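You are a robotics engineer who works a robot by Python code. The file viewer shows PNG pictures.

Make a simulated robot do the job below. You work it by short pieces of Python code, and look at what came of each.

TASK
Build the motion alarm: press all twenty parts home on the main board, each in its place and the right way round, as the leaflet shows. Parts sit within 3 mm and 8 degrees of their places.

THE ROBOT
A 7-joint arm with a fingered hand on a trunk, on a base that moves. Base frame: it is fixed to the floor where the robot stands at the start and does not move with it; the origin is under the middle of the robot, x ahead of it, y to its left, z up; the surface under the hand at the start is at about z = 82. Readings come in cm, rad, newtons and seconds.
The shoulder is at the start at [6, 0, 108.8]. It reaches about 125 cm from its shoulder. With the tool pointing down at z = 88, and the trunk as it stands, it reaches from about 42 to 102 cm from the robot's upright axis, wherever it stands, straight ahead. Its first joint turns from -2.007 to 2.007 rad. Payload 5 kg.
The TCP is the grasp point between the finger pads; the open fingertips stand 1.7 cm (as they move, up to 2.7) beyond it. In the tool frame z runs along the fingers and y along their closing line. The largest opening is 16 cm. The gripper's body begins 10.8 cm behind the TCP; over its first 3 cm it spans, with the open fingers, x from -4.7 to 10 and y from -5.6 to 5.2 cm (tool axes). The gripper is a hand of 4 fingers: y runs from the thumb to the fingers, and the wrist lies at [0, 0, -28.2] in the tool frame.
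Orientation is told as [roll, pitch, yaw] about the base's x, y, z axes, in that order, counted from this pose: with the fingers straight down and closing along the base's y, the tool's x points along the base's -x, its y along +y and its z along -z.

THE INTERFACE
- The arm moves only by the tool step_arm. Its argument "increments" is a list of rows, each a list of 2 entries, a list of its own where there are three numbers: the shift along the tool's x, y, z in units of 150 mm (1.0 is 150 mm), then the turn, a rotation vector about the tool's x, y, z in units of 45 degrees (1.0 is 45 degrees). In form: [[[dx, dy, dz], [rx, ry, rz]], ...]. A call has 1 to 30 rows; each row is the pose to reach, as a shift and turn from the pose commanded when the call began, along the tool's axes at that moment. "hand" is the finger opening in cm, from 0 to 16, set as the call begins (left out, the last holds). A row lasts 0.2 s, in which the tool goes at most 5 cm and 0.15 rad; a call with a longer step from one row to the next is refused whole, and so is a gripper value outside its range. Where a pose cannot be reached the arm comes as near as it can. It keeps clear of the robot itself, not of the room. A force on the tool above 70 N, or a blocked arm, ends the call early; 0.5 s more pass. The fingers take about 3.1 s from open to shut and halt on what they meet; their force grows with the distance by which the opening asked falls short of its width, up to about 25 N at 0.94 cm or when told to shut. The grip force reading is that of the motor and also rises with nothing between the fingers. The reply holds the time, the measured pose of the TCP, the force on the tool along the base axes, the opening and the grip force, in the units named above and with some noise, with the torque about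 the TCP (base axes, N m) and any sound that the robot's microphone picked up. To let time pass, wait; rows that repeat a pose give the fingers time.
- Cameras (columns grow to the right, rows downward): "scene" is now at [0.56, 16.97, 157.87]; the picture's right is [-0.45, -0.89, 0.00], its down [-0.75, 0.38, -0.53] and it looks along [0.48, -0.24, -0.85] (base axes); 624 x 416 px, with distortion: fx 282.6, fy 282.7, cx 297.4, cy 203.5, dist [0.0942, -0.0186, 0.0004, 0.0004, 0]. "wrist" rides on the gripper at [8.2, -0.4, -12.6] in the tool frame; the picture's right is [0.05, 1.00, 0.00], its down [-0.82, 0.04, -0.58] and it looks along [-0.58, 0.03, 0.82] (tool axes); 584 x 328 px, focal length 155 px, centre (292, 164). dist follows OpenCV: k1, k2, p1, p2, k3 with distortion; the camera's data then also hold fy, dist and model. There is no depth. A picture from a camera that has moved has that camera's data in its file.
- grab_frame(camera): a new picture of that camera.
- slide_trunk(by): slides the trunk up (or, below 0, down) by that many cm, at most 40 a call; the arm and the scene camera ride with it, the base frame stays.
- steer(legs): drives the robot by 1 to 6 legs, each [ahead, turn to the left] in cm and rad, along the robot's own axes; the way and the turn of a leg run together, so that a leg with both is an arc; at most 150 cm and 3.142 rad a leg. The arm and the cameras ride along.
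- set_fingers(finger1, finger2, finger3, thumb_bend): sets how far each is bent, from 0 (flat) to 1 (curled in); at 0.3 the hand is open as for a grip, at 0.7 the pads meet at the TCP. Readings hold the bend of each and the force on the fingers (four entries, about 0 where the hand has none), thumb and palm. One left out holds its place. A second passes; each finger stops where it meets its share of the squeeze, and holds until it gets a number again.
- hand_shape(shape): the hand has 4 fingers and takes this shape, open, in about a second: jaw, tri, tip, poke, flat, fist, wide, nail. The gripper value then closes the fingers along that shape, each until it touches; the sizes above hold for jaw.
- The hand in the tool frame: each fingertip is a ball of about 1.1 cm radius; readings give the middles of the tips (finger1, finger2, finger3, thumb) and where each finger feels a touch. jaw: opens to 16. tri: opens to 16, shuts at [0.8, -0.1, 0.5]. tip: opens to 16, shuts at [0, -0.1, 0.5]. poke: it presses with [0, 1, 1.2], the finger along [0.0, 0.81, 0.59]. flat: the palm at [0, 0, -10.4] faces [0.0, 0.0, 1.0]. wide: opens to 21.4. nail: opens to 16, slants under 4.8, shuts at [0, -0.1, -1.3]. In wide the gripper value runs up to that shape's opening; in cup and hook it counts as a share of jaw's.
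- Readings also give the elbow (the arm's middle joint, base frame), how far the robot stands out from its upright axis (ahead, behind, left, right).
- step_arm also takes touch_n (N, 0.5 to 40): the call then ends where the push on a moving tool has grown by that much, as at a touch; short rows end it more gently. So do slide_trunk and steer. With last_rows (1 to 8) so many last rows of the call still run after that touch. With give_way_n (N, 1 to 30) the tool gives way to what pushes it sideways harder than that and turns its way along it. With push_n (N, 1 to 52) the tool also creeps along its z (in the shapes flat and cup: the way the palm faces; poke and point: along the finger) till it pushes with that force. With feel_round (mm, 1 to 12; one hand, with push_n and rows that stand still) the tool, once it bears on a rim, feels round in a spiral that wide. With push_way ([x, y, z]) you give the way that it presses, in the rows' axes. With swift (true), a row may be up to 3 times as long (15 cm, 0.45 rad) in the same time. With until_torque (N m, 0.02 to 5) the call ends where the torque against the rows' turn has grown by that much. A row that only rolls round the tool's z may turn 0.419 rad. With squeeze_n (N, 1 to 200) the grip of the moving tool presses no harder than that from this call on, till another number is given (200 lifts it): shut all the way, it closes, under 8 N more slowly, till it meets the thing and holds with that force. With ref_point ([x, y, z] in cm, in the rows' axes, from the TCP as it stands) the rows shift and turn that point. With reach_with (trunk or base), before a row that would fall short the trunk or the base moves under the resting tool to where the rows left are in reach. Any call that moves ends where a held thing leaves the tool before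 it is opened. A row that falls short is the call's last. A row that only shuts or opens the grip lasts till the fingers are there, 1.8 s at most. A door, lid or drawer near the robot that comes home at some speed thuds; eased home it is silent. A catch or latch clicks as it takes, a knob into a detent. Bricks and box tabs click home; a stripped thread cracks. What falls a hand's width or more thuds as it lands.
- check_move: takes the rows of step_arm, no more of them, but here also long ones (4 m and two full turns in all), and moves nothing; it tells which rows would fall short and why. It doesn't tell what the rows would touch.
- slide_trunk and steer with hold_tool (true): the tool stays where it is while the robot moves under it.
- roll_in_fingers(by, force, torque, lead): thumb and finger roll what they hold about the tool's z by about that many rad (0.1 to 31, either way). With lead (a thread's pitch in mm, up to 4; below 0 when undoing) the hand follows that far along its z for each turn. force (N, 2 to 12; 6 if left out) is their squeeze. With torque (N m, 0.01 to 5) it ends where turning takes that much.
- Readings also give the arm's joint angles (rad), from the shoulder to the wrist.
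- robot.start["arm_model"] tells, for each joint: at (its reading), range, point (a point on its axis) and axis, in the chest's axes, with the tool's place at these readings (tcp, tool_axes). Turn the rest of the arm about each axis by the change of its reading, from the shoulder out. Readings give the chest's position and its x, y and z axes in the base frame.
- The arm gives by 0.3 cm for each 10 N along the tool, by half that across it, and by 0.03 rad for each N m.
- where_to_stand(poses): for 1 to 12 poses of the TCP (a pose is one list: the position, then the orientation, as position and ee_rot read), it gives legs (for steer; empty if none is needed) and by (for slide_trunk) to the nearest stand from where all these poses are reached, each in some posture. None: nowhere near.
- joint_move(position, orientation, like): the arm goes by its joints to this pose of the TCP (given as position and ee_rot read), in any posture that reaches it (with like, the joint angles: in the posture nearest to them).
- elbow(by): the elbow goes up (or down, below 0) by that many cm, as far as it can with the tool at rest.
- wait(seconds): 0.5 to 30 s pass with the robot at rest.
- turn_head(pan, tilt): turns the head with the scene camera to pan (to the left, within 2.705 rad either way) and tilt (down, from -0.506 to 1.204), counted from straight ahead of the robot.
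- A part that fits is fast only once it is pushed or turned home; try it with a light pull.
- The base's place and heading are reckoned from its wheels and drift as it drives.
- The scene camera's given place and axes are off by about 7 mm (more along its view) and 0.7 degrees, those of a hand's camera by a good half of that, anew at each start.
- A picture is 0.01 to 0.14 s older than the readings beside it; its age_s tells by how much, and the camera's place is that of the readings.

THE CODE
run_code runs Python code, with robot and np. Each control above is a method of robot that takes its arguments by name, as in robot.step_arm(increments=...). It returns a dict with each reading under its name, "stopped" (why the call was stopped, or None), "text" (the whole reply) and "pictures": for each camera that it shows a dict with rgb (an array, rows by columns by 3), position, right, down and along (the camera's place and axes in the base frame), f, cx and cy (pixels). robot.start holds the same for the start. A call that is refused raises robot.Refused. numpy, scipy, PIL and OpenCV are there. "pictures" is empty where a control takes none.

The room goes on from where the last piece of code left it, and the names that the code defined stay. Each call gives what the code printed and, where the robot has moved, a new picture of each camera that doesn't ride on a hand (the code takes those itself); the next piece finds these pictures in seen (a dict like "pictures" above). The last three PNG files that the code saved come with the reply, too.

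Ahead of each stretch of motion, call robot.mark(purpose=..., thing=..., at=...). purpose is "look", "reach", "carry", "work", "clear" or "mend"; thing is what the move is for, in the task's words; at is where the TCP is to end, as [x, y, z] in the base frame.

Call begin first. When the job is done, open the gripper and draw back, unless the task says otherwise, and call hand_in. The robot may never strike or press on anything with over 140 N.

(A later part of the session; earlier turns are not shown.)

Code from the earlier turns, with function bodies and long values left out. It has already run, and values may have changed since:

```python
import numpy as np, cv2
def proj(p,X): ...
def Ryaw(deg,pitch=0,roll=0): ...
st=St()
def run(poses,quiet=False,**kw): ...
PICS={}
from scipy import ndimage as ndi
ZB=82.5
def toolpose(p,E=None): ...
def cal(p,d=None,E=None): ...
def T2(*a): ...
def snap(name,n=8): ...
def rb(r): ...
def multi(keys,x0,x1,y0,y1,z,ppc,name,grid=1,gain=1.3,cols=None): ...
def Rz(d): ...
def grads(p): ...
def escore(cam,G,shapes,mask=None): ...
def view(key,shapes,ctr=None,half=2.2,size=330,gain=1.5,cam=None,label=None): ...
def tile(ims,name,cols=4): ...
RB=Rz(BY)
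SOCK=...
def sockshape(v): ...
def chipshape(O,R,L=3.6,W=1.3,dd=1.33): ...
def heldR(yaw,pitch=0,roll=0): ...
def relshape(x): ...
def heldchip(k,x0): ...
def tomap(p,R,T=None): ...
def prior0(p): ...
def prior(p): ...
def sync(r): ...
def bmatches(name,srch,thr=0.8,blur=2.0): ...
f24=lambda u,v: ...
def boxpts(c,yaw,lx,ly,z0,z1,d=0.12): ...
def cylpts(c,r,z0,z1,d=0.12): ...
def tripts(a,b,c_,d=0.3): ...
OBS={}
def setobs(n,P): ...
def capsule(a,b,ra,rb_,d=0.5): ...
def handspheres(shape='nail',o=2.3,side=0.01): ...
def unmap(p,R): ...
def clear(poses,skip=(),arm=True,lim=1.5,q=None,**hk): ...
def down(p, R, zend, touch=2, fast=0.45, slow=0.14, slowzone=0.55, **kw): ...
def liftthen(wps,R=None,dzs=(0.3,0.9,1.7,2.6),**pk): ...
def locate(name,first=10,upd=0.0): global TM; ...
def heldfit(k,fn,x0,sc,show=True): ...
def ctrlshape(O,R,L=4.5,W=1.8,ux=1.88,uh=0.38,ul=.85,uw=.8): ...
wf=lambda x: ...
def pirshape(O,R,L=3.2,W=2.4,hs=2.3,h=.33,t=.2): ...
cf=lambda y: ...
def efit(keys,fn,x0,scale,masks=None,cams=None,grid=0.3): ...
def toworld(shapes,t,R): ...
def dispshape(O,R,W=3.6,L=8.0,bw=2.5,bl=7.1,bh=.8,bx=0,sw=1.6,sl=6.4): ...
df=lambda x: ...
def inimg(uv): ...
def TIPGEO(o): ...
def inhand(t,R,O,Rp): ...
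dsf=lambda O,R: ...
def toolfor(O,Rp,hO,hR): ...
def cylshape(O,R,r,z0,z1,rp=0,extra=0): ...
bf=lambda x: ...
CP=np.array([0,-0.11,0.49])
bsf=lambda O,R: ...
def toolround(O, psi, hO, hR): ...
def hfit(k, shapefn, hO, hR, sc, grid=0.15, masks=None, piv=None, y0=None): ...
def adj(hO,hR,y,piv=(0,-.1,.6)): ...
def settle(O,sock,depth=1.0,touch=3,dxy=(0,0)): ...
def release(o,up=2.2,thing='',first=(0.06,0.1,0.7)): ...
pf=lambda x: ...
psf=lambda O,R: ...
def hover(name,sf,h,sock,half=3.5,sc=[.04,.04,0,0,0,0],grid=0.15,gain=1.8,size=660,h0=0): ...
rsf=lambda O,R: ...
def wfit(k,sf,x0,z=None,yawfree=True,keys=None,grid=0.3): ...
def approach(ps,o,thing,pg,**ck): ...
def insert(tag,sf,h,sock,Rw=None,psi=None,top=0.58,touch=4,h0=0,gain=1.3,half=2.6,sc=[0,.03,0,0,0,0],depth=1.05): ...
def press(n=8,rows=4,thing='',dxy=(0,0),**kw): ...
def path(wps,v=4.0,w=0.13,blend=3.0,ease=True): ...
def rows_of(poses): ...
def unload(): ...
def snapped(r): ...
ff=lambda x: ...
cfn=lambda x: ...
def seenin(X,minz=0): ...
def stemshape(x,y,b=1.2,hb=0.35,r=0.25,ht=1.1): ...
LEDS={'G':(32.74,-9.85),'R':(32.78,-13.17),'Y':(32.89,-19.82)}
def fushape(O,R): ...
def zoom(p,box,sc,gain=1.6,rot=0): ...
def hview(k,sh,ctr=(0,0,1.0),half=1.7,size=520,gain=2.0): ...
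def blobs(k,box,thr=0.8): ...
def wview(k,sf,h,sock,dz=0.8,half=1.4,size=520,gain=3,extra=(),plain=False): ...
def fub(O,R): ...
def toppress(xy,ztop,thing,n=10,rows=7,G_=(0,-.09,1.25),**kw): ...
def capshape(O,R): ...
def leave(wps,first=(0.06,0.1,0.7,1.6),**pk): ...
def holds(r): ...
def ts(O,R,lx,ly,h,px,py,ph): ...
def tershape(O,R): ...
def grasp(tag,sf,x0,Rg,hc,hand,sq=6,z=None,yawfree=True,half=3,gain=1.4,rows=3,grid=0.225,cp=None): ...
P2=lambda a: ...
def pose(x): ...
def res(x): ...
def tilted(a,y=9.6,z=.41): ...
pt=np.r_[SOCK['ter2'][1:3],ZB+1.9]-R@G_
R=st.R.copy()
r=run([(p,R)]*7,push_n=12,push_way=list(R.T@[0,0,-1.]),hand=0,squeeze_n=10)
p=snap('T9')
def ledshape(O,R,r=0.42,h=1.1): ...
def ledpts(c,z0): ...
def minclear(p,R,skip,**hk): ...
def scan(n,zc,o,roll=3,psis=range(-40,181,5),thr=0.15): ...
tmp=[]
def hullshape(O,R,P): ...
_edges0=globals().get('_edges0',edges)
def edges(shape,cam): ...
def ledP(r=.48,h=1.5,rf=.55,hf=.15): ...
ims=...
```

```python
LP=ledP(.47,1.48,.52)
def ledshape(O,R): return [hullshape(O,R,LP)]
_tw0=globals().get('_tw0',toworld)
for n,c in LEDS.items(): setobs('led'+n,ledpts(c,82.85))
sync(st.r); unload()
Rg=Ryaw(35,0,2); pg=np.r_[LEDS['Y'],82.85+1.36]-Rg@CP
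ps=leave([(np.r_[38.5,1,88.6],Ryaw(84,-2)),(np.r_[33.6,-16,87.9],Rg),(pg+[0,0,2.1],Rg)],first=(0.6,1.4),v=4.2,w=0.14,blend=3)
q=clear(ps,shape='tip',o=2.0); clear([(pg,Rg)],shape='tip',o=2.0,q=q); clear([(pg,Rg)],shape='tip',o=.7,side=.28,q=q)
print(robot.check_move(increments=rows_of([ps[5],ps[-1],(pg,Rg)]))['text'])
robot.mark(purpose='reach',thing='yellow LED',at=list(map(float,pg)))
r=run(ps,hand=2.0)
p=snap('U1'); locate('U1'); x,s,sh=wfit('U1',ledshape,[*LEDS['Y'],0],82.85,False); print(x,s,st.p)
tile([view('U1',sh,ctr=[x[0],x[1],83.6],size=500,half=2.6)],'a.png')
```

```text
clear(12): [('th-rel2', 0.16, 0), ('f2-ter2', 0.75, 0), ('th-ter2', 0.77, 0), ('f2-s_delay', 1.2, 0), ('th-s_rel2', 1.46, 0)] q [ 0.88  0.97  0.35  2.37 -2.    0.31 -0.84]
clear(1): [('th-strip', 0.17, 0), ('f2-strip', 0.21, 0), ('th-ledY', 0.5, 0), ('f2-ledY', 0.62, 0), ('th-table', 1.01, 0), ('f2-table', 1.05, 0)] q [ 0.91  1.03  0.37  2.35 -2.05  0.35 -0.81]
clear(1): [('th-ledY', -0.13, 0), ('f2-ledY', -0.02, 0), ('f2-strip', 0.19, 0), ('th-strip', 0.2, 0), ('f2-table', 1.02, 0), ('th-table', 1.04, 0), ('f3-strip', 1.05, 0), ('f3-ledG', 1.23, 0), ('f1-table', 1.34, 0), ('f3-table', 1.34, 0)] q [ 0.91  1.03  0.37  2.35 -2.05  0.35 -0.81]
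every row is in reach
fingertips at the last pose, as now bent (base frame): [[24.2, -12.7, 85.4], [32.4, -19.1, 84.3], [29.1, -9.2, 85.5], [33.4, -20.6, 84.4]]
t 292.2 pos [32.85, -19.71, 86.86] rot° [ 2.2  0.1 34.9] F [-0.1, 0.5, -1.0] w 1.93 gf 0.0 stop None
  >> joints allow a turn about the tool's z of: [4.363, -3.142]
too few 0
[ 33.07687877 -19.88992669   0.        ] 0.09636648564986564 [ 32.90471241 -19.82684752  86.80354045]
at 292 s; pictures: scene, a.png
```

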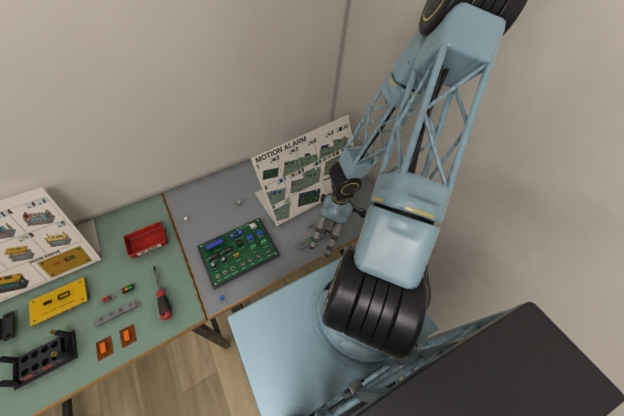

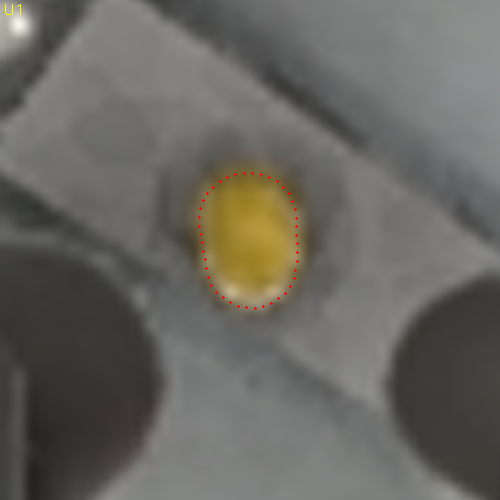

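```python
LP=ledP(.50,1.5,.56)
def chroma(k,uv,hw,col):
    a=PICS[k]['rgb'].astype(np.float32); u0,v0=int(round(uv[0]))-hw,int(round(uv[1]))-hw
    a=cv2.resize(a[v0:v0+2*hw+1,u0:u0+2*hw+1],None,fx=6,fy=6,interpolation=cv2.INTER_CUBIC); R_,G_,B_=a[...,0],a[...,1],a[...,2]
    m={'Y':(R_+G_)/2-B_-abs(R_-G_)*.3,'R':R_-np.maximum(G_,B_),'G':G_-np.maximum(R_,B_),'B':B_-np.maximum(R_,G_),'O':R_-B_}[col]/(a.max(2)+25)
    return m,np.array([u0,v0])
def cblob(k,cam,shape,col,thr=0.5):
    # offset in px of the colour patch's extent from the model's outline
    P=proj(cam,edges(shape,cam)[0]); c=(P.min(0)+P.max(0))/2; hw=int((P.max(0)-P.min(0)).max()/2+6); m,o=chroma(k,c,hw,col)
    lo=np.percentile(m,20); hi=np.percentile(m,96); b=m>lo+(hi-lo)*thr; l,n=ndi.label(b); i=np.argmax(ndi.sum(b,l,range(1,n+1)))+1
    v,u=np.nonzero(l==i); Q=(np.c_[u,v]+.5)/6-.5+o; H=cv2.convexHull(Q.astype(np.float32)); M=cv2.moments(H); M2=cv2.moments(P.astype(np.float32)[:,None])
    d=np.array([M['m10']/M['m00']-M2['m10']/M2['m00'],M['m01']/M['m00']-M2['m01']/M2['m00']]); return d,M['m00']/M2['m00'],Q.min(0)-P.min(0),Q.max(0)-P.max(0)
def cfit(k,sf,x0,z,col):
    cam=cal(PICS[k]); x=np.array(x0[:2],float)
    for it in range(3):
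        O=np.r_[x,z]; d,ar,a,b=cblob(k,cam,sf(O,np.eye(3))[0],col); c=O+[0,0,.75]; J=np.array([(proj(cam,c+e*.1)-proj(cam,c))[0]/.1 for e in np.eye(3)[:2]]).T; x+=np.linalg.solve(J,d)
    print(k,'colour fit',np.round(x,2),'area',round(ar,2),np.round(a,1),np.round(b,1)); return np.r_[x,0]
_wfit0=globals().get('_wfit0',wfit); COL=[None]
def wfit(k,sf,x0,z=None,yawfree=True,keys=None,grid=0.3):
    x,s,sh=_wfit0(k,sf,x0,z,yawfree,keys,grid)
    if COL[0]:
        x2=cfit(k,sf,x,z,COL[0]); print('   edge fit',np.round(x[:2],2)); x=x2; sh=sf(np.r_[x[:2],z],np.eye(3))
    return x,s,sh
COL[0]='Y'
x,s,sh=wfit('U1',ledshape,x,82.85,False)
hL,ims,r=grasp('U',ledshape,x,Rg,1.35,0,sq=5,z=82.85,yawfree=False,half=2.2,gain=1.6)
tile(ims,'a.png')
```

```text
U1 colour fit [ 33.01 -19.94] area 0.92 [0.1 0.5] [ 0.3 -0.6]
   edge fit [ 33.06 -19.91]
t 293.4 pos [32.88, -19.73, 84.84] rot° [ 1.7 -0.1 35. ] F [1.0, 0.2, -0.1] w 1.93 gf 0.0 stop None
  >> joints allow a turn about the tool's z of: [4.363, -3.142]
U2 colour fit [ 33.   -19.92] area 0.91 [0.1 0.5] [ 0.6 -1.1]
   edge fit [ 33.04 -19.9 ]
   err [-0.12 -0.08 -0.08] 0.111
t 294.4 pos [32.88, -19.73, 84.85] rot° [ 1.7 -0.1 35. ] F [-0.3, -0.7, 0.5] w 0.2 gf 4.4 stop None
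  >> mean force: [0.18, -0.6, 1.1]
  >> touch: [-, [-0.14, 0.41, 0.88], -, [0.1, -0.88, 1.21]]
  >> joints allow a turn about the tool's z of: [4.363, -3.142]
   tips [0.04, 1.29, 0.71] [-0.05, -1.59, 0.51] ff [0.0, 2.0, 0.0, 0.0, 3.0, 0.1] T [-0.01, -0.01, 0.0]
U3 colour fit [ 32.99 -19.81] area 0.79 [1.1 0.5] [-0.4 -0.3]
   edge fit [ 33.1  -19.76]
   part [ 32.99 -19.81   0.  ] in hand [ 0.   -0.03  1.95] 0.069
at 294 s; pictures: scene, a.png
```

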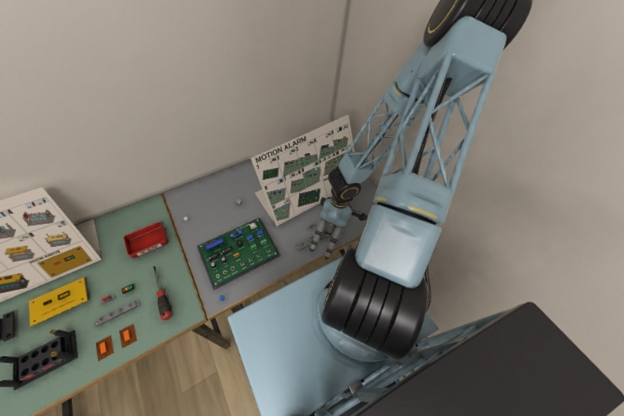

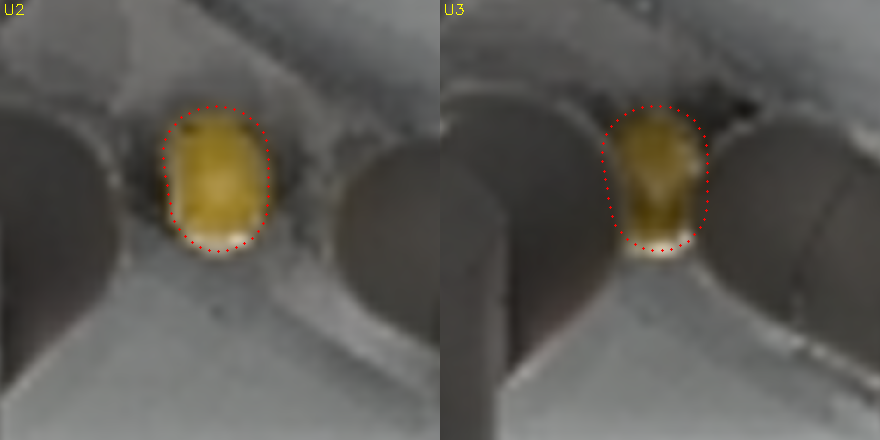

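```python
hL=adj(*hL,[-.05,0,0,0,0,0]); R=st.R.copy(); p0=st.p.copy()
pp,Rp=toolround(np.r_[SOCK['ledY'][1:3],ZB+.55],35,*hL)
robot.mark(purpose='carry',thing='yellow LED',at=list(map(float,pp)))
r=run([(p0+[0,0,d],R) for d in(.05,.2,.4)]); rb(r)
p=snap('U3b')
tile([hview(k,s_,ctr=(0,0,1.2),half=1.6) for k,s_ in(('U3',ledshape(*hL)),('U3b',ledshape(*hL)),('U3b',[]))],'a.png')
```

```text
t 295.5 pos [32.71, -19.87, 85.12] rot° [ 1.6 -0.1 34.9] F [0.0, 0.5, 0.0] w 0.36 gf 5.0 stop None
  >> touch: [-, [-0.14, 0.47, 0.68], -, [-0.08, -0.47, 0.74]]
  >> joints allow a turn about the tool's z of: [4.363, -3.142]
   tips [0.03, 1.24, 0.59] [0.05, -1.48, 0.36] ff [0.0, 5.0, 0.0, 0.0, 5.0, 0.0] T [-0.01, -0.06, 0.0]
at 295 s; pictures: scene, a.png
```

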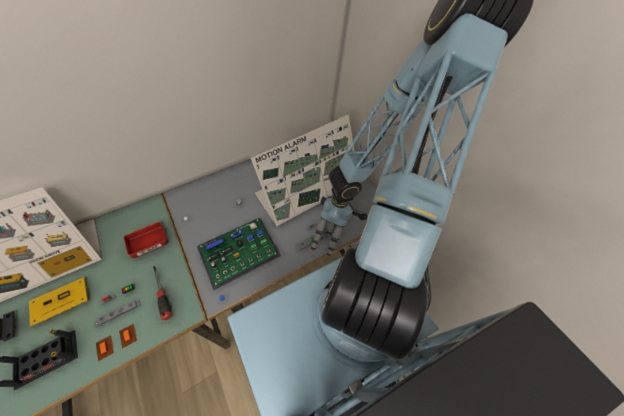

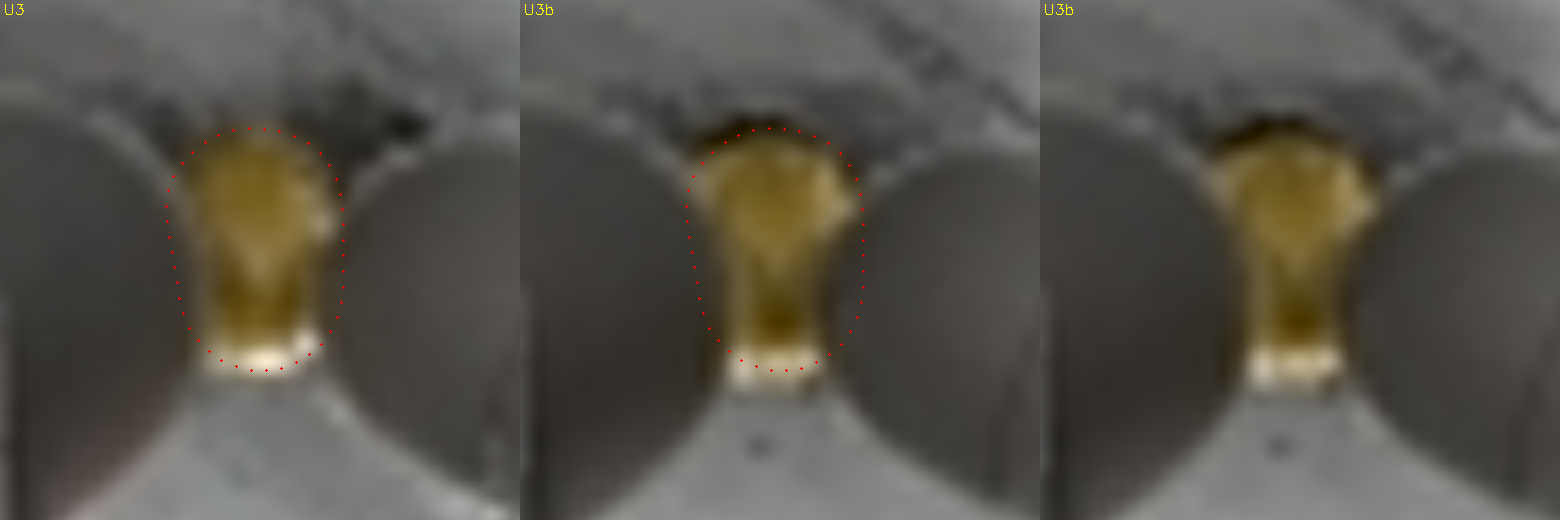

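```python
setobs('ledY',None); hL=adj(*hL,[-.02,0,-.05,0,0,0])
pp,Rp=toolround(np.r_[SOCK['ledY'][1:3],ZB+0.55+0.45+0.85],35,*hL)
ps=liftthen([(np.r_[33.6,-14,88.3],st.R),(np.r_[35.3,19.8,88.4],Rp),(pp,Rp)],dzs=(0.4,1.1,2.0),v=4.2,blend=2.5)
clear(ps,shape='tip',o=.5,side=.28)
r=run(ps); rb(r)
snap('U4'); t,R=locate('U4'); st.p,st.R=t,R
O=t+R@hL[0]; print(np.round(O-np.r_[SOCK['ledY'][1:3],ZB],2))
tile([view('U4',sockshape(SOCK['ledY'])+toworld(ledshape(*hL),t,R),ctr=np.r_[SOCK['ledY'][1:3],ZB+1],size=520,half=2.2,gain=1.6),hview('U4',ledshape(*hL),ctr=(0,0,1.2),half=1.6),hview('U4',[],ctr=(0,0,1.2),half=1.6)],'a.png')
```

```text
clear(15): [('th-capB', 1.04, 14), ('f2-strip', 1.06, 0), ('th-strip', 1.1, 0), ('f3-ledG', 1.47, 0)] q [ 0.26  1.25  0.86  2.3  -1.81  0.81 -0.17]
t 299.0 pos [35.36, 22.86, 87.54] rot° [ 1.6 -0.1 34.9] F [-0.2, 1.3, 0.3] w 0.39 gf 4.5 stop None
  >> touch: [-, [-0.02, 0.39, 0.64], -, [-0.11, -0.49, 0.68]]
  >> joints allow a turn about the tool's z of: [3.316, -4.189]
   tips [0.03, 1.24, 0.59] [0.05, -1.48, 0.36] ff [0.0, 4.9, 0.1, 0.1, 4.8, 0.1] T [0.0, -0.01, -0.01]
U4 n 10 res 0.18 E [-0.01  0.11  0.04] [-0.0037  0.0012 -0.0008] tcp [35.5  22.92 87.52] [ 1.48  0.09 34.95]
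[-0.12 -0.11  2.01]
at 299 s; pictures: scene, a.png
```

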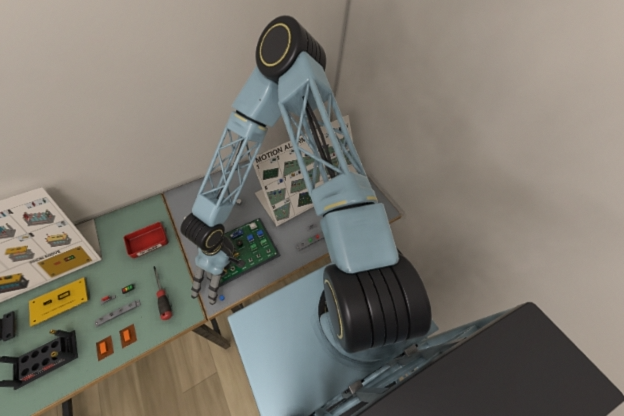

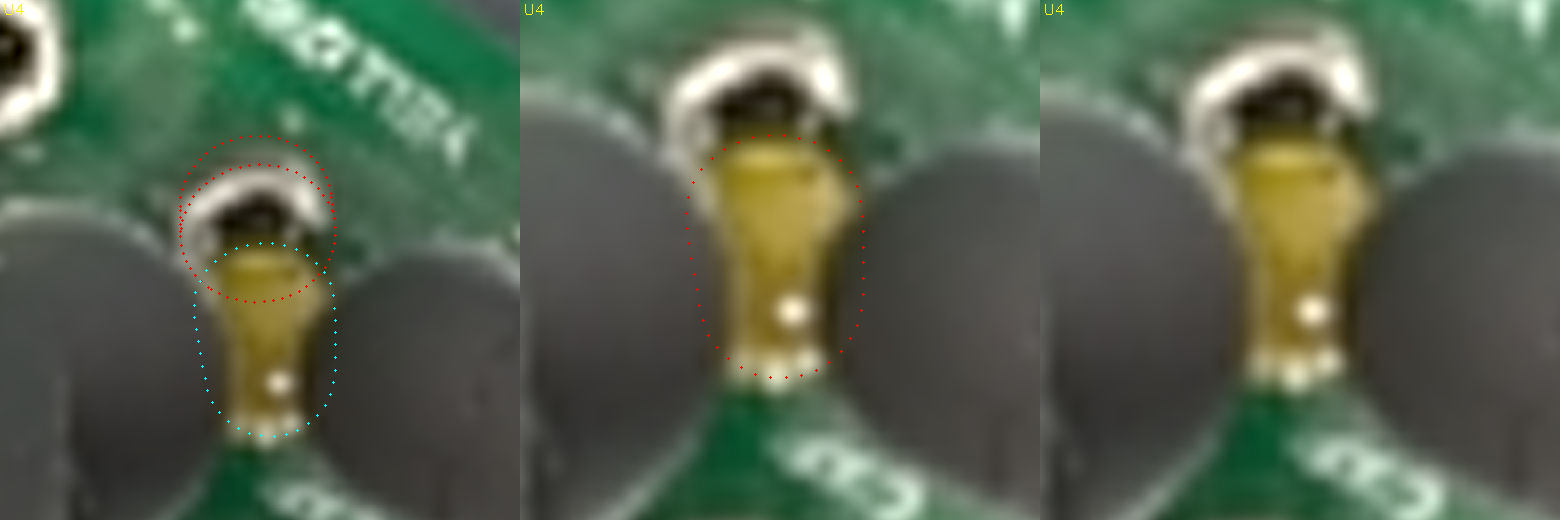

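```python
ims=[]
def ringshape(c,ro,ri,h): O=np.r_[c[:2],ZB]; return [('circ',O,RB,ro,h),('circ',O,RB,ri,h)]
for n,ks in(('ledR',['R4','R5','R8','P4','D1','D7']),('ledY',['Q4','Q5','Q6','P4','P8','O4']),('ledG',['Q4','Q5','U4','K4','F1','P0'])):
    ks=[k for k in ks]; fn=lambda x:ringshape(x[:2],*x[2:])
    ims+=[view(k,ringshape(SOCK[n][1:3],.67,.42,.52),ctr=np.r_[SOCK[n][1:3],ZB+.4],size=260,half=1.3,gain=1.2) for k in ks]
tile(ims,'a.png',6)
```

```text
at 299 s; pictures: a.png
```

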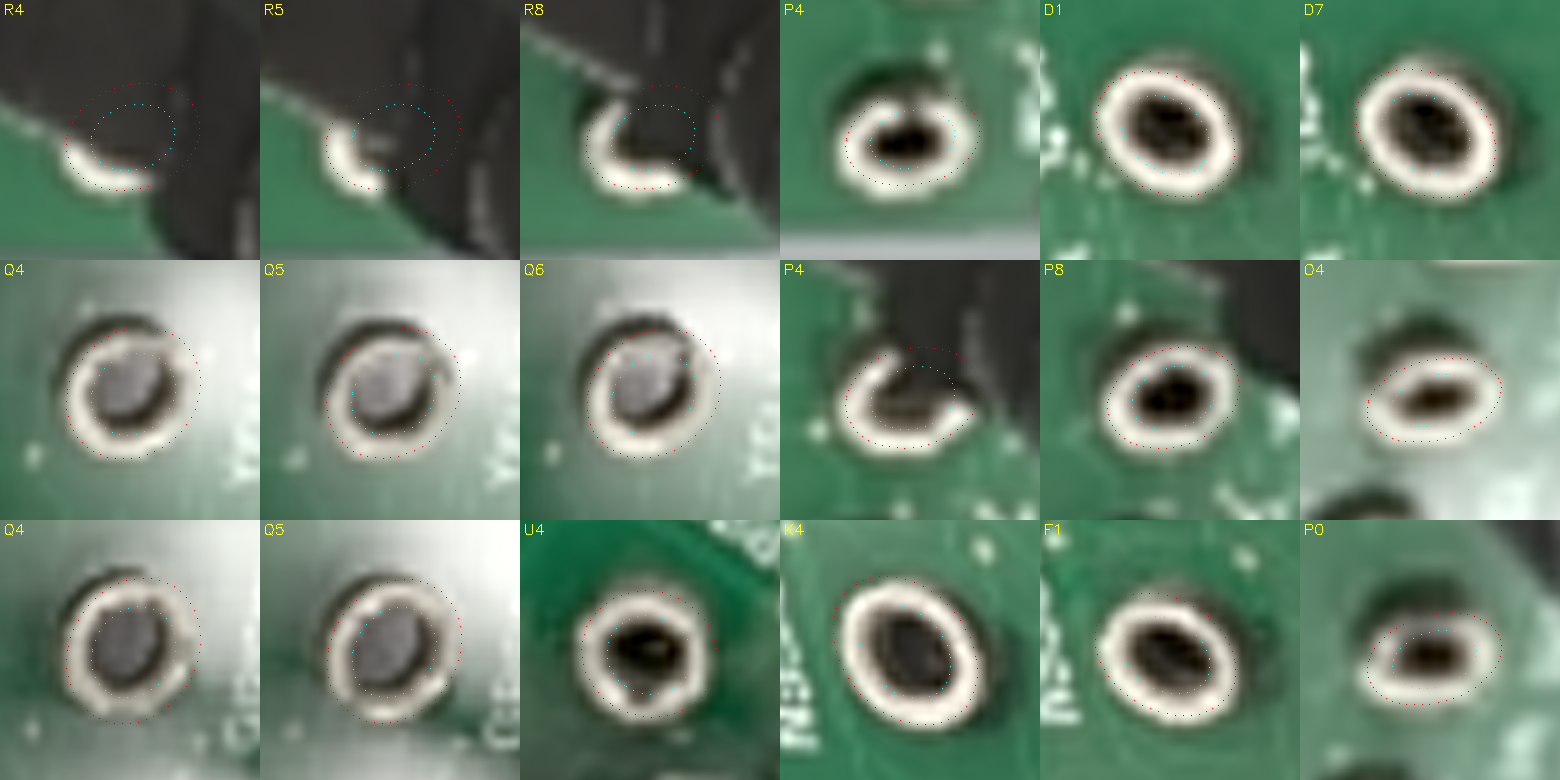

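```python
for n,ks in(('ledR',['P4','D1','D7','P8']),('ledY',['Q4','Q5','Q6','P8','O4']),('ledG',['Q4','Q5','U4','K4','F1','P0'])):
    x,s=efit(ks,lambda x:ringshape(x[:2],*x[2:]),[*SOCK[n][1:3],.66,.4,.5],[.03,.03,.015,.015,.02],grid=0); print(n,np.round(SOCK[n][1:3],3),np.round(x,3),round(s,3)); SOCK[n][1:3]=x[:2]; SOCK[n][3]=x[2]; SOCK[n][5]=x[4]
hL2=adj(*hL,[-.03,0,0,0,0,0])
r,B,ims=insert('U',ledshape,hL2,'ledY',psi=35,top=0.55,h0=0.48,touch=3,gain=1.6,sc=[0,.001,0,0,0,0],depth=1.05,half=2)
tile(ims,'a.png')
```

```text
ledR [35.601 25.851] [35.647 25.89   0.684  0.36   0.542] 0.345
ledY [35.66  23.084] [35.664 23.121  0.667  0.386  0.496] 0.222
ledG [35.697 20.318] [35.74  20.286  0.662  0.398  0.543] 0.265
U5 n 10 res 0.15 E [-0.04  0.13  0.07] [-0.0029  0.0011 -0.0034] tcp [35.63 23.1  86.73] [ 1.51  0.06 34.81]
U5 held corr [ 0. -0.  0.  0.  0.  0.] 0.087
   foot [35.7  23.17 84.35] [-0.2  0.1 -0.2] err [0.03 0.05] over board 0.74
t 301.9 pos [35.4, 23.07, 86.08] rot° [ 1.6 -0.1 34.9] F [0.7, -0.4, 1.9] w 0.28 gf 4.0 stop stopped in row 7: the force on the tool changed by as much as was asked; the commanded pose now lies on the row's line, as far along as the tool got
  >> touch: [-, [-0.08, 0.44, 0.7], -, [-0.02, -0.51, 0.67]]
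  >> joints allow a turn about the tool's z of: [3.316, -4.189]
  >> heard: snap
  >> stopped in row 7: the force on the tool changed by as much as was asked; the commanded pose now lies on the row's line, as far along as the tool got
   tips [0.0, 1.19, 0.71] [0.05, -1.48, 0.36] ff [0.1, 4.8, 0.0, 0.1, 5.1, 0.0] T [0.01, -0.01, 0.0]
U6 n 8 res 0.1 E [0.07 0.03 0.08] [-0.0008  0.0016 -0.0009] tcp [35.63 23.06 86.09] [1.670e+00 2.000e-02 3.496e+01]
U6 held corr [ 0. -0.  0.  0.  0.  0.] 0.057
   foot [35.69 23.14 83.72] [-0.1  0.1 -0.1] err [0.03 0.02] over board 0.1
at 302 s; pictures: scene, a.png
```

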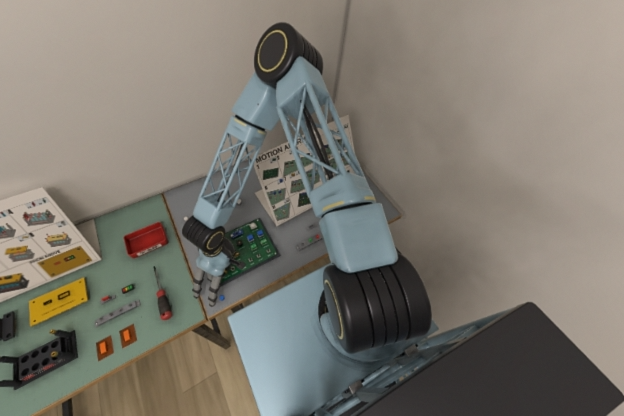

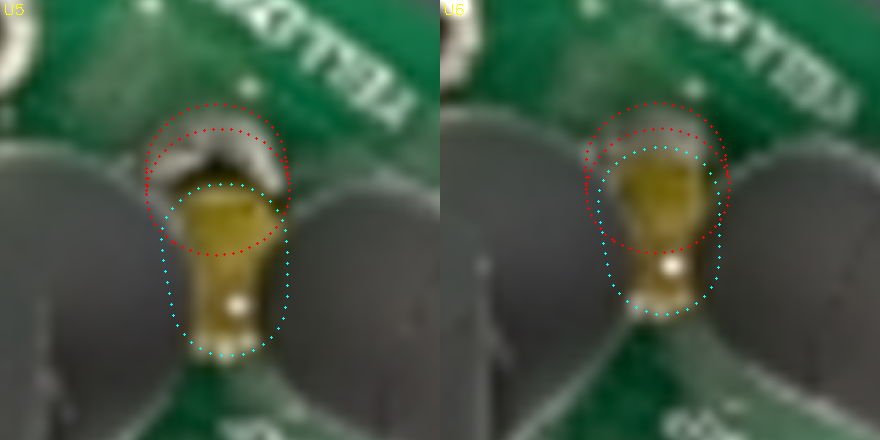

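```python
setobs('inY',ledpts(SOCK['ledY'][1:3],ZB+.55))
unload()
Rg=Ryaw(70,0,2); pg=np.r_[LEDS['G'],82.85+1.35]-Rg@CP
ps=leave([(np.r_[35.2,19,88.5],Ryaw(38,0,2)),(np.r_[33.2,-6,87.9],Rg),(pg+[0,0,2.1],Rg)],first=(0.1,0.25,0.9,1.7),v=4.2,w=0.14,blend=3)
q=clear(ps,shape='tip',o=1.8); clear([(pg,Rg)],shape='tip',o=1.8,q=q); clear([(pg,Rg)],shape='tip',o=.7,side=.28,q=q)
robot.mark(purpose='reach',thing='green LED',at=list(map(float,pg)))
r=run(ps,hand=1.85)
COL[0]='G'
p=snap('V1'); locate('V1'); x,s,sh=wfit('V1',ledshape,[*LEDS['G'],0],82.85,False); print(x,s,st.p)
tile([view('V1',sh,ctr=[x[0],x[1],83.6],size=500,half=2.6)],'a.png')
```

```text
clear(14): [('f2-inY', 0.43, 0), ('th-s_ledG', 0.54, 0), ('th-inY', 0.55, 0), ('th-capB', 0.59, 0), ('f2-s_ledR', 0.6, 0), ('f2-s_ledY', 0.84, 0), ('f2-board', 0.88, 0), ('th-board', 0.88, 0), ('th-s_ledY', 0.93, 0), ('th-s_cap2', 1.24, 0)] q [ 0.71  1.    0.42  2.45 -2.13  0.42 -1.09]
clear(1): [('th-strip', 0.34, 0), ('f2-strip', 0.35, 0), ('th-ledG', 0.4, 0), ('f2-ledG', 0.52, 0), ('th-table', 1.01, 0), ('f2-table', 1.03, 0), ('th-ledR', 1.45, 0)] q [ 0.73  1.06  0.42  2.43 -2.17  0.46 -1.07]
clear(1): [('th-ledG', -0.13, 0), ('f2-ledG', -0.02, 0), ('f2-strip', 0.18, 0), ('th-strip', 0.2, 0), ('f2-table', 1.01, 0), ('th-table', 1.03, 0), ('th-ledR', 1.33, 0), ('f1-table', 1.33, 0), ('f3-table', 1.33, 0)] q [ 0.73  1.06  0.42  2.43 -2.17  0.46 -1.07]
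t 305.1 pos [32.49, -9.89, 86.82] rot° [ 2.2 -0.6 69.9] F [0.1, 0.1, -0.3] w 1.73 gf 0.0 stop None
  >> joints allow a turn about the tool's z of: [4.712, -2.618]
V1 n 8 res 0.12 E [-0.12  0.07  0.06] [ 0.0002  0.0004 -0.0012] tcp [32.58 -9.91 86.82] [ 2.21 -0.61 69.97]
V1 colour fit [32.77 -9.85] area 0.84 [0.6 0.6] [-0.3 -0.4]
   edge fit [32.69 -9.84]
[32.76771953 -9.84528271  0.        ] 0.06326376753433079 [32.68837279 -9.8392599  86.79354045]
at 305 s; pictures: scene, a.png
```

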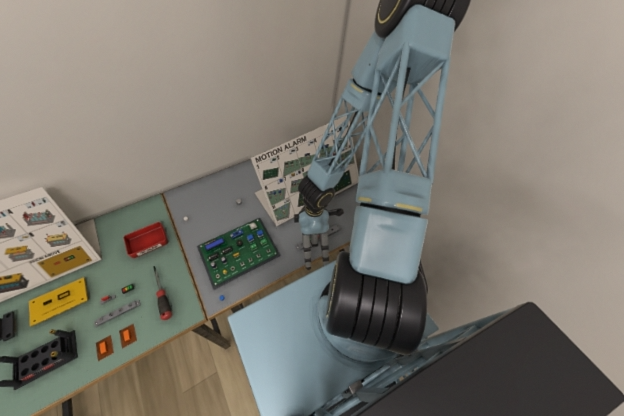

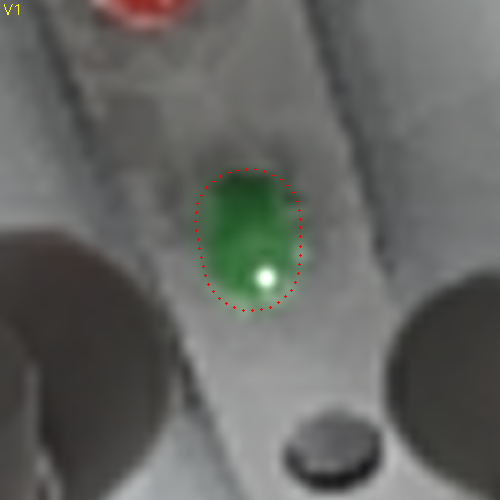

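```python
def ledcarry(tag,h,sock,psi,wps,thing):
    pp,Rp=toolround(np.r_[SOCK[sock][1:3],ZB+0.55+0.45+0.85],psi,*h)
    ps=liftthen([(wps[0],st.R),(wps[1],Rp),(pp,Rp)],dzs=(0.04,0.22,0.6,1.3,2.2),v=4.2,blend=2.5)
    clear(ps,shape='tip',o=.5,side=.28,lim=1.0)
    robot.mark(purpose='carry',thing=thing,at=list(map(float,pp-[0,0,1.3])))
    r=run(ps); rb(r)
    snap(tag+'4'); t,R=locate(tag+'4'); st.p,st.R=t,R
    O=t+R@h[0]; print(np.round(O-np.r_[SOCK[sock][1:3],ZB],2))
    tile([view(tag+'4',sockshape(SOCK[sock])+toworld(ledshape(*h),t,R),ctr=np.r_[SOCK[sock][1:3],ZB+1],size=520,half=2.2,gain=1.6),hview(tag+'4',ledshape(*h),ctr=(0,0,1.2),half=1.6),hview(tag+'4',[],ctr=(0,0,1.2),half=1.6)],'b.png')
hG,ims,r=grasp('V',ledshape,x,Rg,1.34,0,sq=5,z=82.85,yawfree=False,half=2.2,gain=1.6,cp=(0.04,-.09,.49))
tile(ims,'a.png')
if holds(r) and abs(hG[0][0])<0.17 and hG[0][2]<1.98:
    setobs('ledG',None); hG=adj(*hG,[-.06,0,-.05,0,0,0])
    ledcarry('V',hG,'ledG',70,[np.r_[33.3,-5,88.3],np.r_[35.3,17,88.4]],'green LED')
```

```text
t 306.4 pos [32.63, -9.79, 84.6] rot° [ 1.7  0.2 69.9] F [-0.1, -0.5, 1.0] w 1.73 gf 0.1 stop None
  >> joints allow a turn about the tool's z of: [4.712, -2.618]
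V2 colour fit [32.78 -9.99] area 0.87 [0.9 0.3] [-0.4 -0.3]
   edge fit [ 32.78 -10.2 ]
   err [-0.09 -0.06  0.2 ] 0.058
t 307.4 pos [32.58, -9.82, 84.67] rot° [ 1.7  0.2 70. ] F [0.3, -0.5, 0.9] w 0.53 gf 4.0 stop None
  >> mean force: [-0.55, -0.45, 0.96]
  >> touch: [-, [-0.6, 1.27, 1.79], -, [0.56, -1.59, 1.7]]
  >> joints allow a turn about the tool's z of: [4.712, -2.618]
   tips [-0.03, 1.58, 0.65] [-0.02, -1.48, 0.49] ff [0.1, 3.8, 0.1, 0.0, 3.6, 0.1] T [0.02, 0.01, 0.04]
V3 colour fit [32.64 -9.88] area 0.88 [0.6 0.1] [ 0.1 -0.7]
   edge fit [ 32.75 -10.07]
   part [32.64 -9.88  0.  ] in hand [-0.    0.08  1.74] 0.058
clear(14): [('f2-strip', 0.09, 0), ('th-strip', 0.14, 0), ('f2-table', 0.93, 0), ('th-table', 0.97, 0)] q [ 0.19  1.14  0.72  2.32 -1.78  0.65 -0.78]
t 310.7 pos [35.73, 20.04, 87.32] rot° [ 1.7  0.2 69.9] F [-0.8, 0.1, -0.4] w 0.35 gf 4.4 stop None
  >> touch: [-, [0.0, 0.55, 0.73], -, [-0.01, -0.37, 0.59]]
  >> joints allow a turn about the tool's z of: [4.014, -3.491]
   tips [-0.01, 1.29, 0.62] [-0.02, -1.45, 0.35] ff [0.1, 5.0, 0.1, 0.2, 4.9, 0.0] T [0.0, 0.0, -0.01]
V4 n 9 res 0.27 E [-0.05  0.16 -0.04] [-0.0026  0.     -0.0007] tcp [35.74 20.19 87.17] [ 1.63  0.34 69.89]
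[-0.1  -0.    1.87]
at 311 s; pictures: scene, a.png, b.png
```

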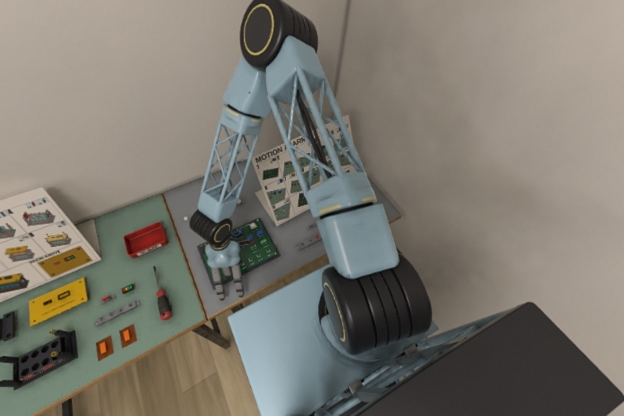

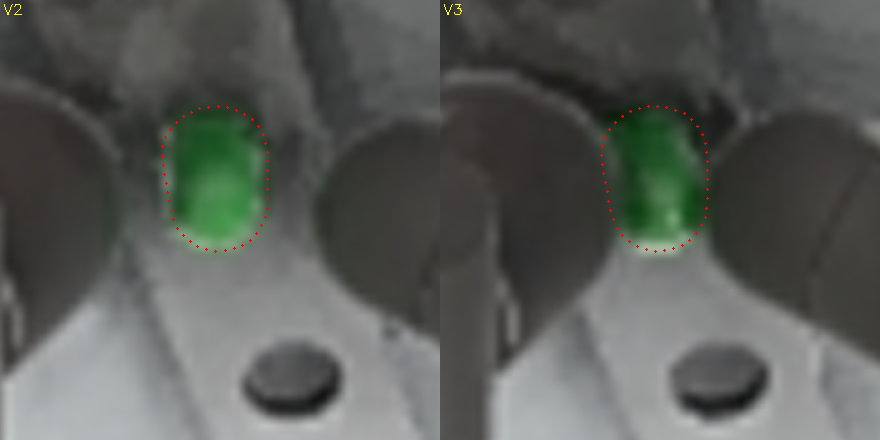

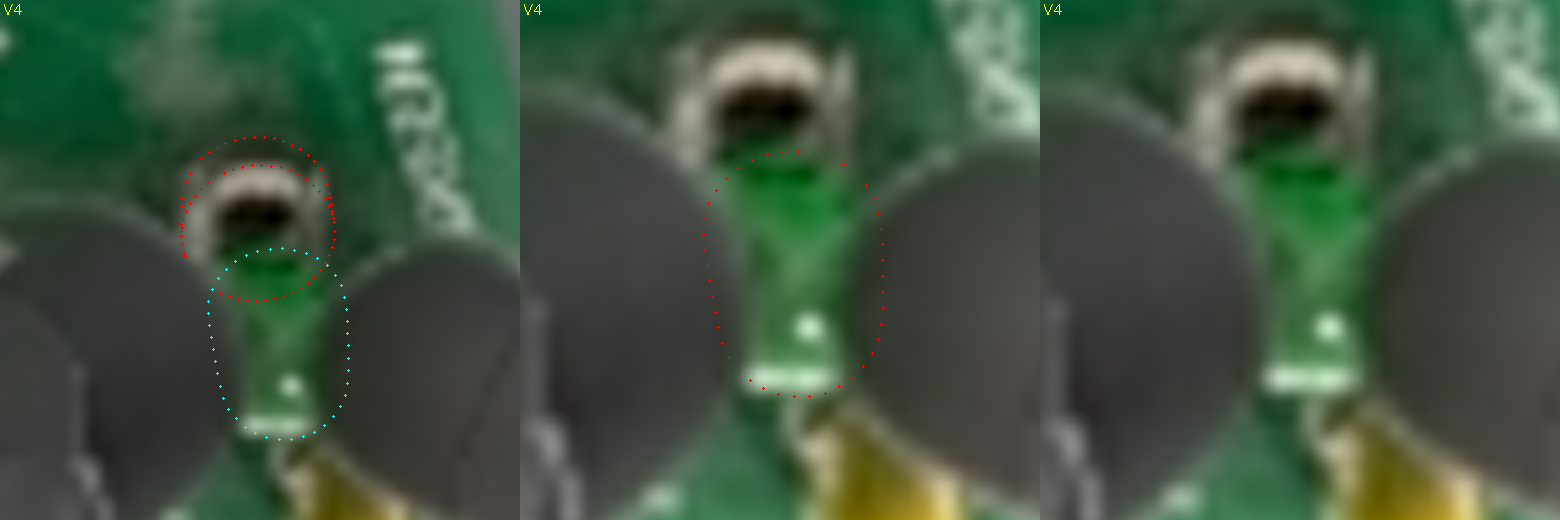

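```python
hG2=adj(*hG,[.02,-.015,.04,0.5,0,0])
r,B,ims=insert('V',ledshape,hG2,'ledG',psi=70,top=0.55,h0=0.48,touch=3,gain=1.6,sc=[0,.001,0,0,0,0],depth=1.05,half=2)
tile(ims,'a.png')
```

```text
V5 n 7 res 0.33 E [-0.14  0.16  0.11] [0.0001 0.0008 0.0013] tcp [35.93 20.26 86.56] [2.210e+00 5.000e-02 7.003e+01]
V5 held corr [ 0. -0.  0.  0.  0.  0.] 0.059
   foot [35.83 20.34 84.36] [ 0.1 -0.  -0.1] err [0.09 0.06] over board 0.74
t 314.0 pos [35.77, 20.14, 85.9] rot° [ 2.2  0.1 69.8] F [-1.1, -1.3, -0.1] w 0.39 gf 4.7 stop stopped in row 8: the force on the tool changed by as much as was asked; the commanded pose now lies on the row's line, as far along as the tool got
  >> touch: [-, [0.05, 0.46, 0.69], -, [-0.01, -0.4, 0.54]]
  >> joints allow a turn about the tool's z of: [4.014, -3.491]
  >> heard: snap
  >> stopped in row 8: the force on the tool changed by as much as was asked; the commanded pose now lies on the row's line, as far along as the tool got
   tips [-0.01, 1.29, 0.62] [-0.02, -1.45, 0.35] ff [0.1, 5.8, 0.1, 0.1, 5.6, 0.1] T [0.0, 0.02, 0.01]
V6 n 8 res 0.22 E [-0.1   0.13  0.06] [-0.0002 -0.      0.0014] tcp [35.78 20.25 85.88] [ 2.21  0.07 70.  ]
V6 held corr [ 0. -0.  0.  0.  0.  0.] 0.054
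   foot [35.68 20.32 83.67] [ 0.1 -0.  -0.1] err [-0.06  0.04] over board 0.06
at 314 s; pictures: scene, a.png
```

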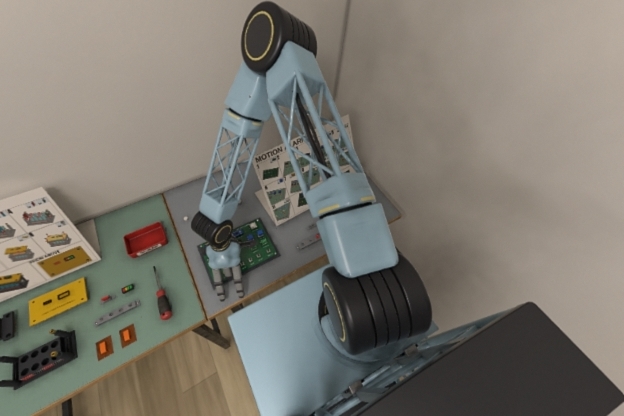

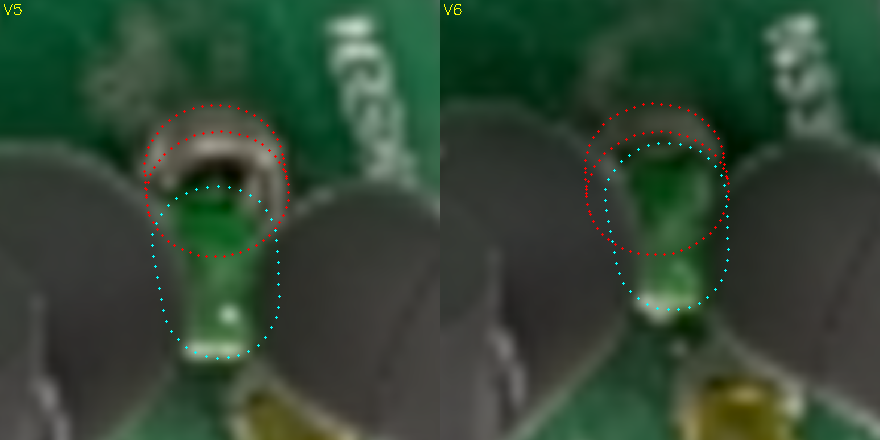

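```python
setobs('inG',ledpts(SOCK['ledG'][1:3],ZB+.55))
unload()
Rg=Ryaw(130,0,2); pg=np.r_[LEDS['R'],82.85+1.4]-Rg@CP
ps=leave([(np.r_[35.2,16,88.5],Ryaw(76,0,2)),(np.r_[33.2,-9.5,87.9],Rg),(pg+[0,0,2.1],Rg)],first=(0.1,0.25,0.9,1.7),v=4.2,w=0.145,blend=3)
q=clear(ps,shape='tip',o=1.85,lim=1); clear([(pg,Rg)],shape='tip',o=1.85,q=q,lim=1)
print(robot.check_move(increments=rows_of([ps[7],ps[-1],(pg,Rg),(np.r_[35.6,25.9,86.0],Rg)]))['text'])
robot.mark(purpose='reach',thing='red LED',at=list(map(float,pg)))
r=run(ps,hand=1.9)
COL[0]='R'
p=snap('X1'); locate('X1'); x,s,sh=wfit('X1',ledshape,[*LEDS['R'],0],82.85,False); print(x,s,st.p)
tile([view('X1',sh,ctr=[x[0],x[1],83.6],size=500,half=2.6)],'a.png')
```

```text
clear(14): [('f2-inG', 0.4, 0), ('th-fuse', 0.42, 0), ('th-inG', 0.56, 0), ('f2-s_ledG', 0.68, 0), ('th-board', 0.7, 0), ('f2-board', 0.74, 0), ('th-s_ledG', 0.9, 0), ('th-capB', 0.92, 1)] q [ 0.56  0.94  0.22  2.44 -2.36  0.3  -1.89]
clear(1): [('th-strip', 0.27, 0), ('f2-strip', 0.29, 0), ('th-ledR', 0.44, 0), ('f2-ledR', 0.56, 0)] q [ 0.58  1.    0.23  2.42 -2.39  0.33 -1.88]
every row is in reach
fingertips at the last pose, as now bent (base frame): [[29.8, 17.1, 86.1], [34.5, 25.0, 85.4], [25.8, 21.6, 86.2], [36.6, 26.7, 85.5]]
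t 318.3 pos [32.86, -13.04, 86.65] rot° [  1.9  -0.3 130.1] F [0.3, 0.4, 0.2] w 1.84 gf 0.1 stop None
  >> joints allow a turn about the tool's z of: [5.934, -1.571]
X1 n 13 res 0.12 E [-0.17  0.05  0.01] [ 0.0001 -0.0013 -0.0001] tcp [ 32.81 -13.02  86.65] [  1.93  -0.31 130.16]
X1 colour fit [ 32.79 -13.04] area 0.85 [0.2 0.5] [-0.5 -0.3]
   edge fit [ 32.92 -13.24]
[ 32.79151337 -13.03926012   0.        ] 0.10284838419054398 [ 32.75161445 -13.13243908  86.84354045]
at 318 s; pictures: scene, a.png
```

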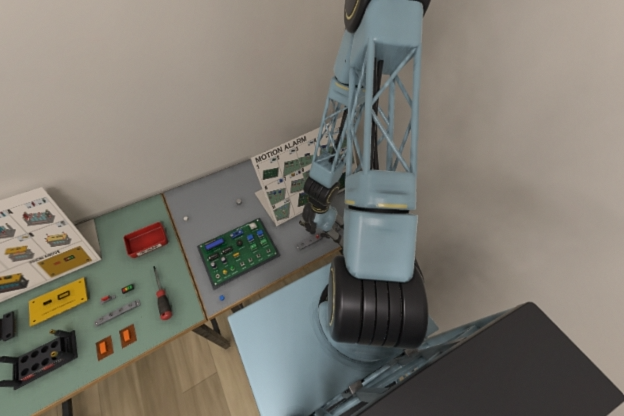

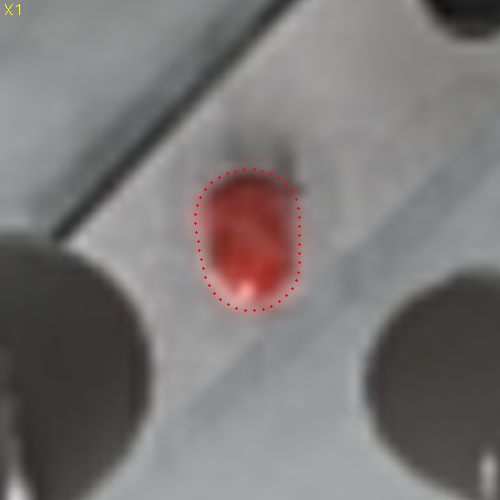

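```python
hRd,ims,r=grasp('X',ledshape,x,Rg,1.39,0,sq=5,z=82.85,yawfree=False,half=2.2,gain=1.6,cp=(0.03,-.09,.49))
tile(ims,'a.png')
if holds(r) and abs(hRd[0][0])<0.17 and hRd[0][2]<2.0:
    setobs('ledR',None); hRd=adj(*hRd,[-.04,0,-.03,0,0,0])
    ledcarry('X',hRd,'ledR',130,[np.r_[33.1,-8,88.3],np.r_[34.7,24.0,88.9]],'red LED')
```

```text
t 319.5 pos [32.73, -13.2, 84.67] rot° [  1.9   0.2 129.6] F [-0.3, 0.5, 0.1] w 1.84 gf 0.1 stop None
  >> joints allow a turn about the tool's z of: [5.934, -1.571]
X2 colour fit [ 32.92 -13.19] area 0.85 [0.8 0.1] [-0.5 -0.4]
   edge fit [ 32.92 -13.21]
   err [-0.03 -0.01  0.17] 0.099
t 321.4 pos [32.65, -13.0, 84.74] rot° [  1.9   0.2 129.6] F [-0.8, -1.1, 0.0] w 0.51 gf 5.2 stop None
  >> mean force: [0.12, -0.17, -0.07]
  >> touch: [-, [0.08, 0.11, 0.8], -, [0.14, -0.64, 0.71]]
  >> joints allow a turn about the tool's z of: [5.934, -1.571]
   tips [0.07, 0.96, 0.59] [-0.03, -1.79, 0.36] ff [0.1, 4.1, 0.0, 0.1, 4.0, 0.0] T [-0.05, 0.04, 0.02]
X3 colour fit [ 33.04 -13.05] area 0.81 [0.9 0.7] [-0.2 -0.2]
   edge fit [ 32.94 -13.11]
   part [ 33.04 -13.05   0.  ] in hand [ 0.14 -0.3   1.86] 0.05
clear(16): [('f2-strip', 0.24, 0), ('th-strip', 0.26, 0)] q [-0.16  1.01  0.51  2.25 -1.61  0.44 -1.76]
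t 325.1 pos [35.13, 25.63, 87.62] rot° [  2.3   0.  130. ] F [0.0, 0.1, -0.1] w 0.5 gf 4.6 stop None
  >> touch: [-, [0.05, 0.12, 0.76], -, [0.04, -0.68, 0.81]]
  >> joints allow a turn about the tool's z of: [4.712, -1.222]
   tips [0.07, 0.96, 0.59] [0.01, -1.75, 0.38] ff [0.1, 3.9, 0.1, 0.0, 3.8, 0.0] T [-0.05, 0.0, 0.0]
X4 n 6 res 0.22 E [0.01 0.06 0.11] [ 0.0001 -0.0011 -0.003 ] tcp [35.16 25.67 87.69] [2.2600e+00 2.0000e-02 1.2993e+02]
[-0.25 -0.15  2.23]
at 325 s; pictures: scene, a.png, b.png
```

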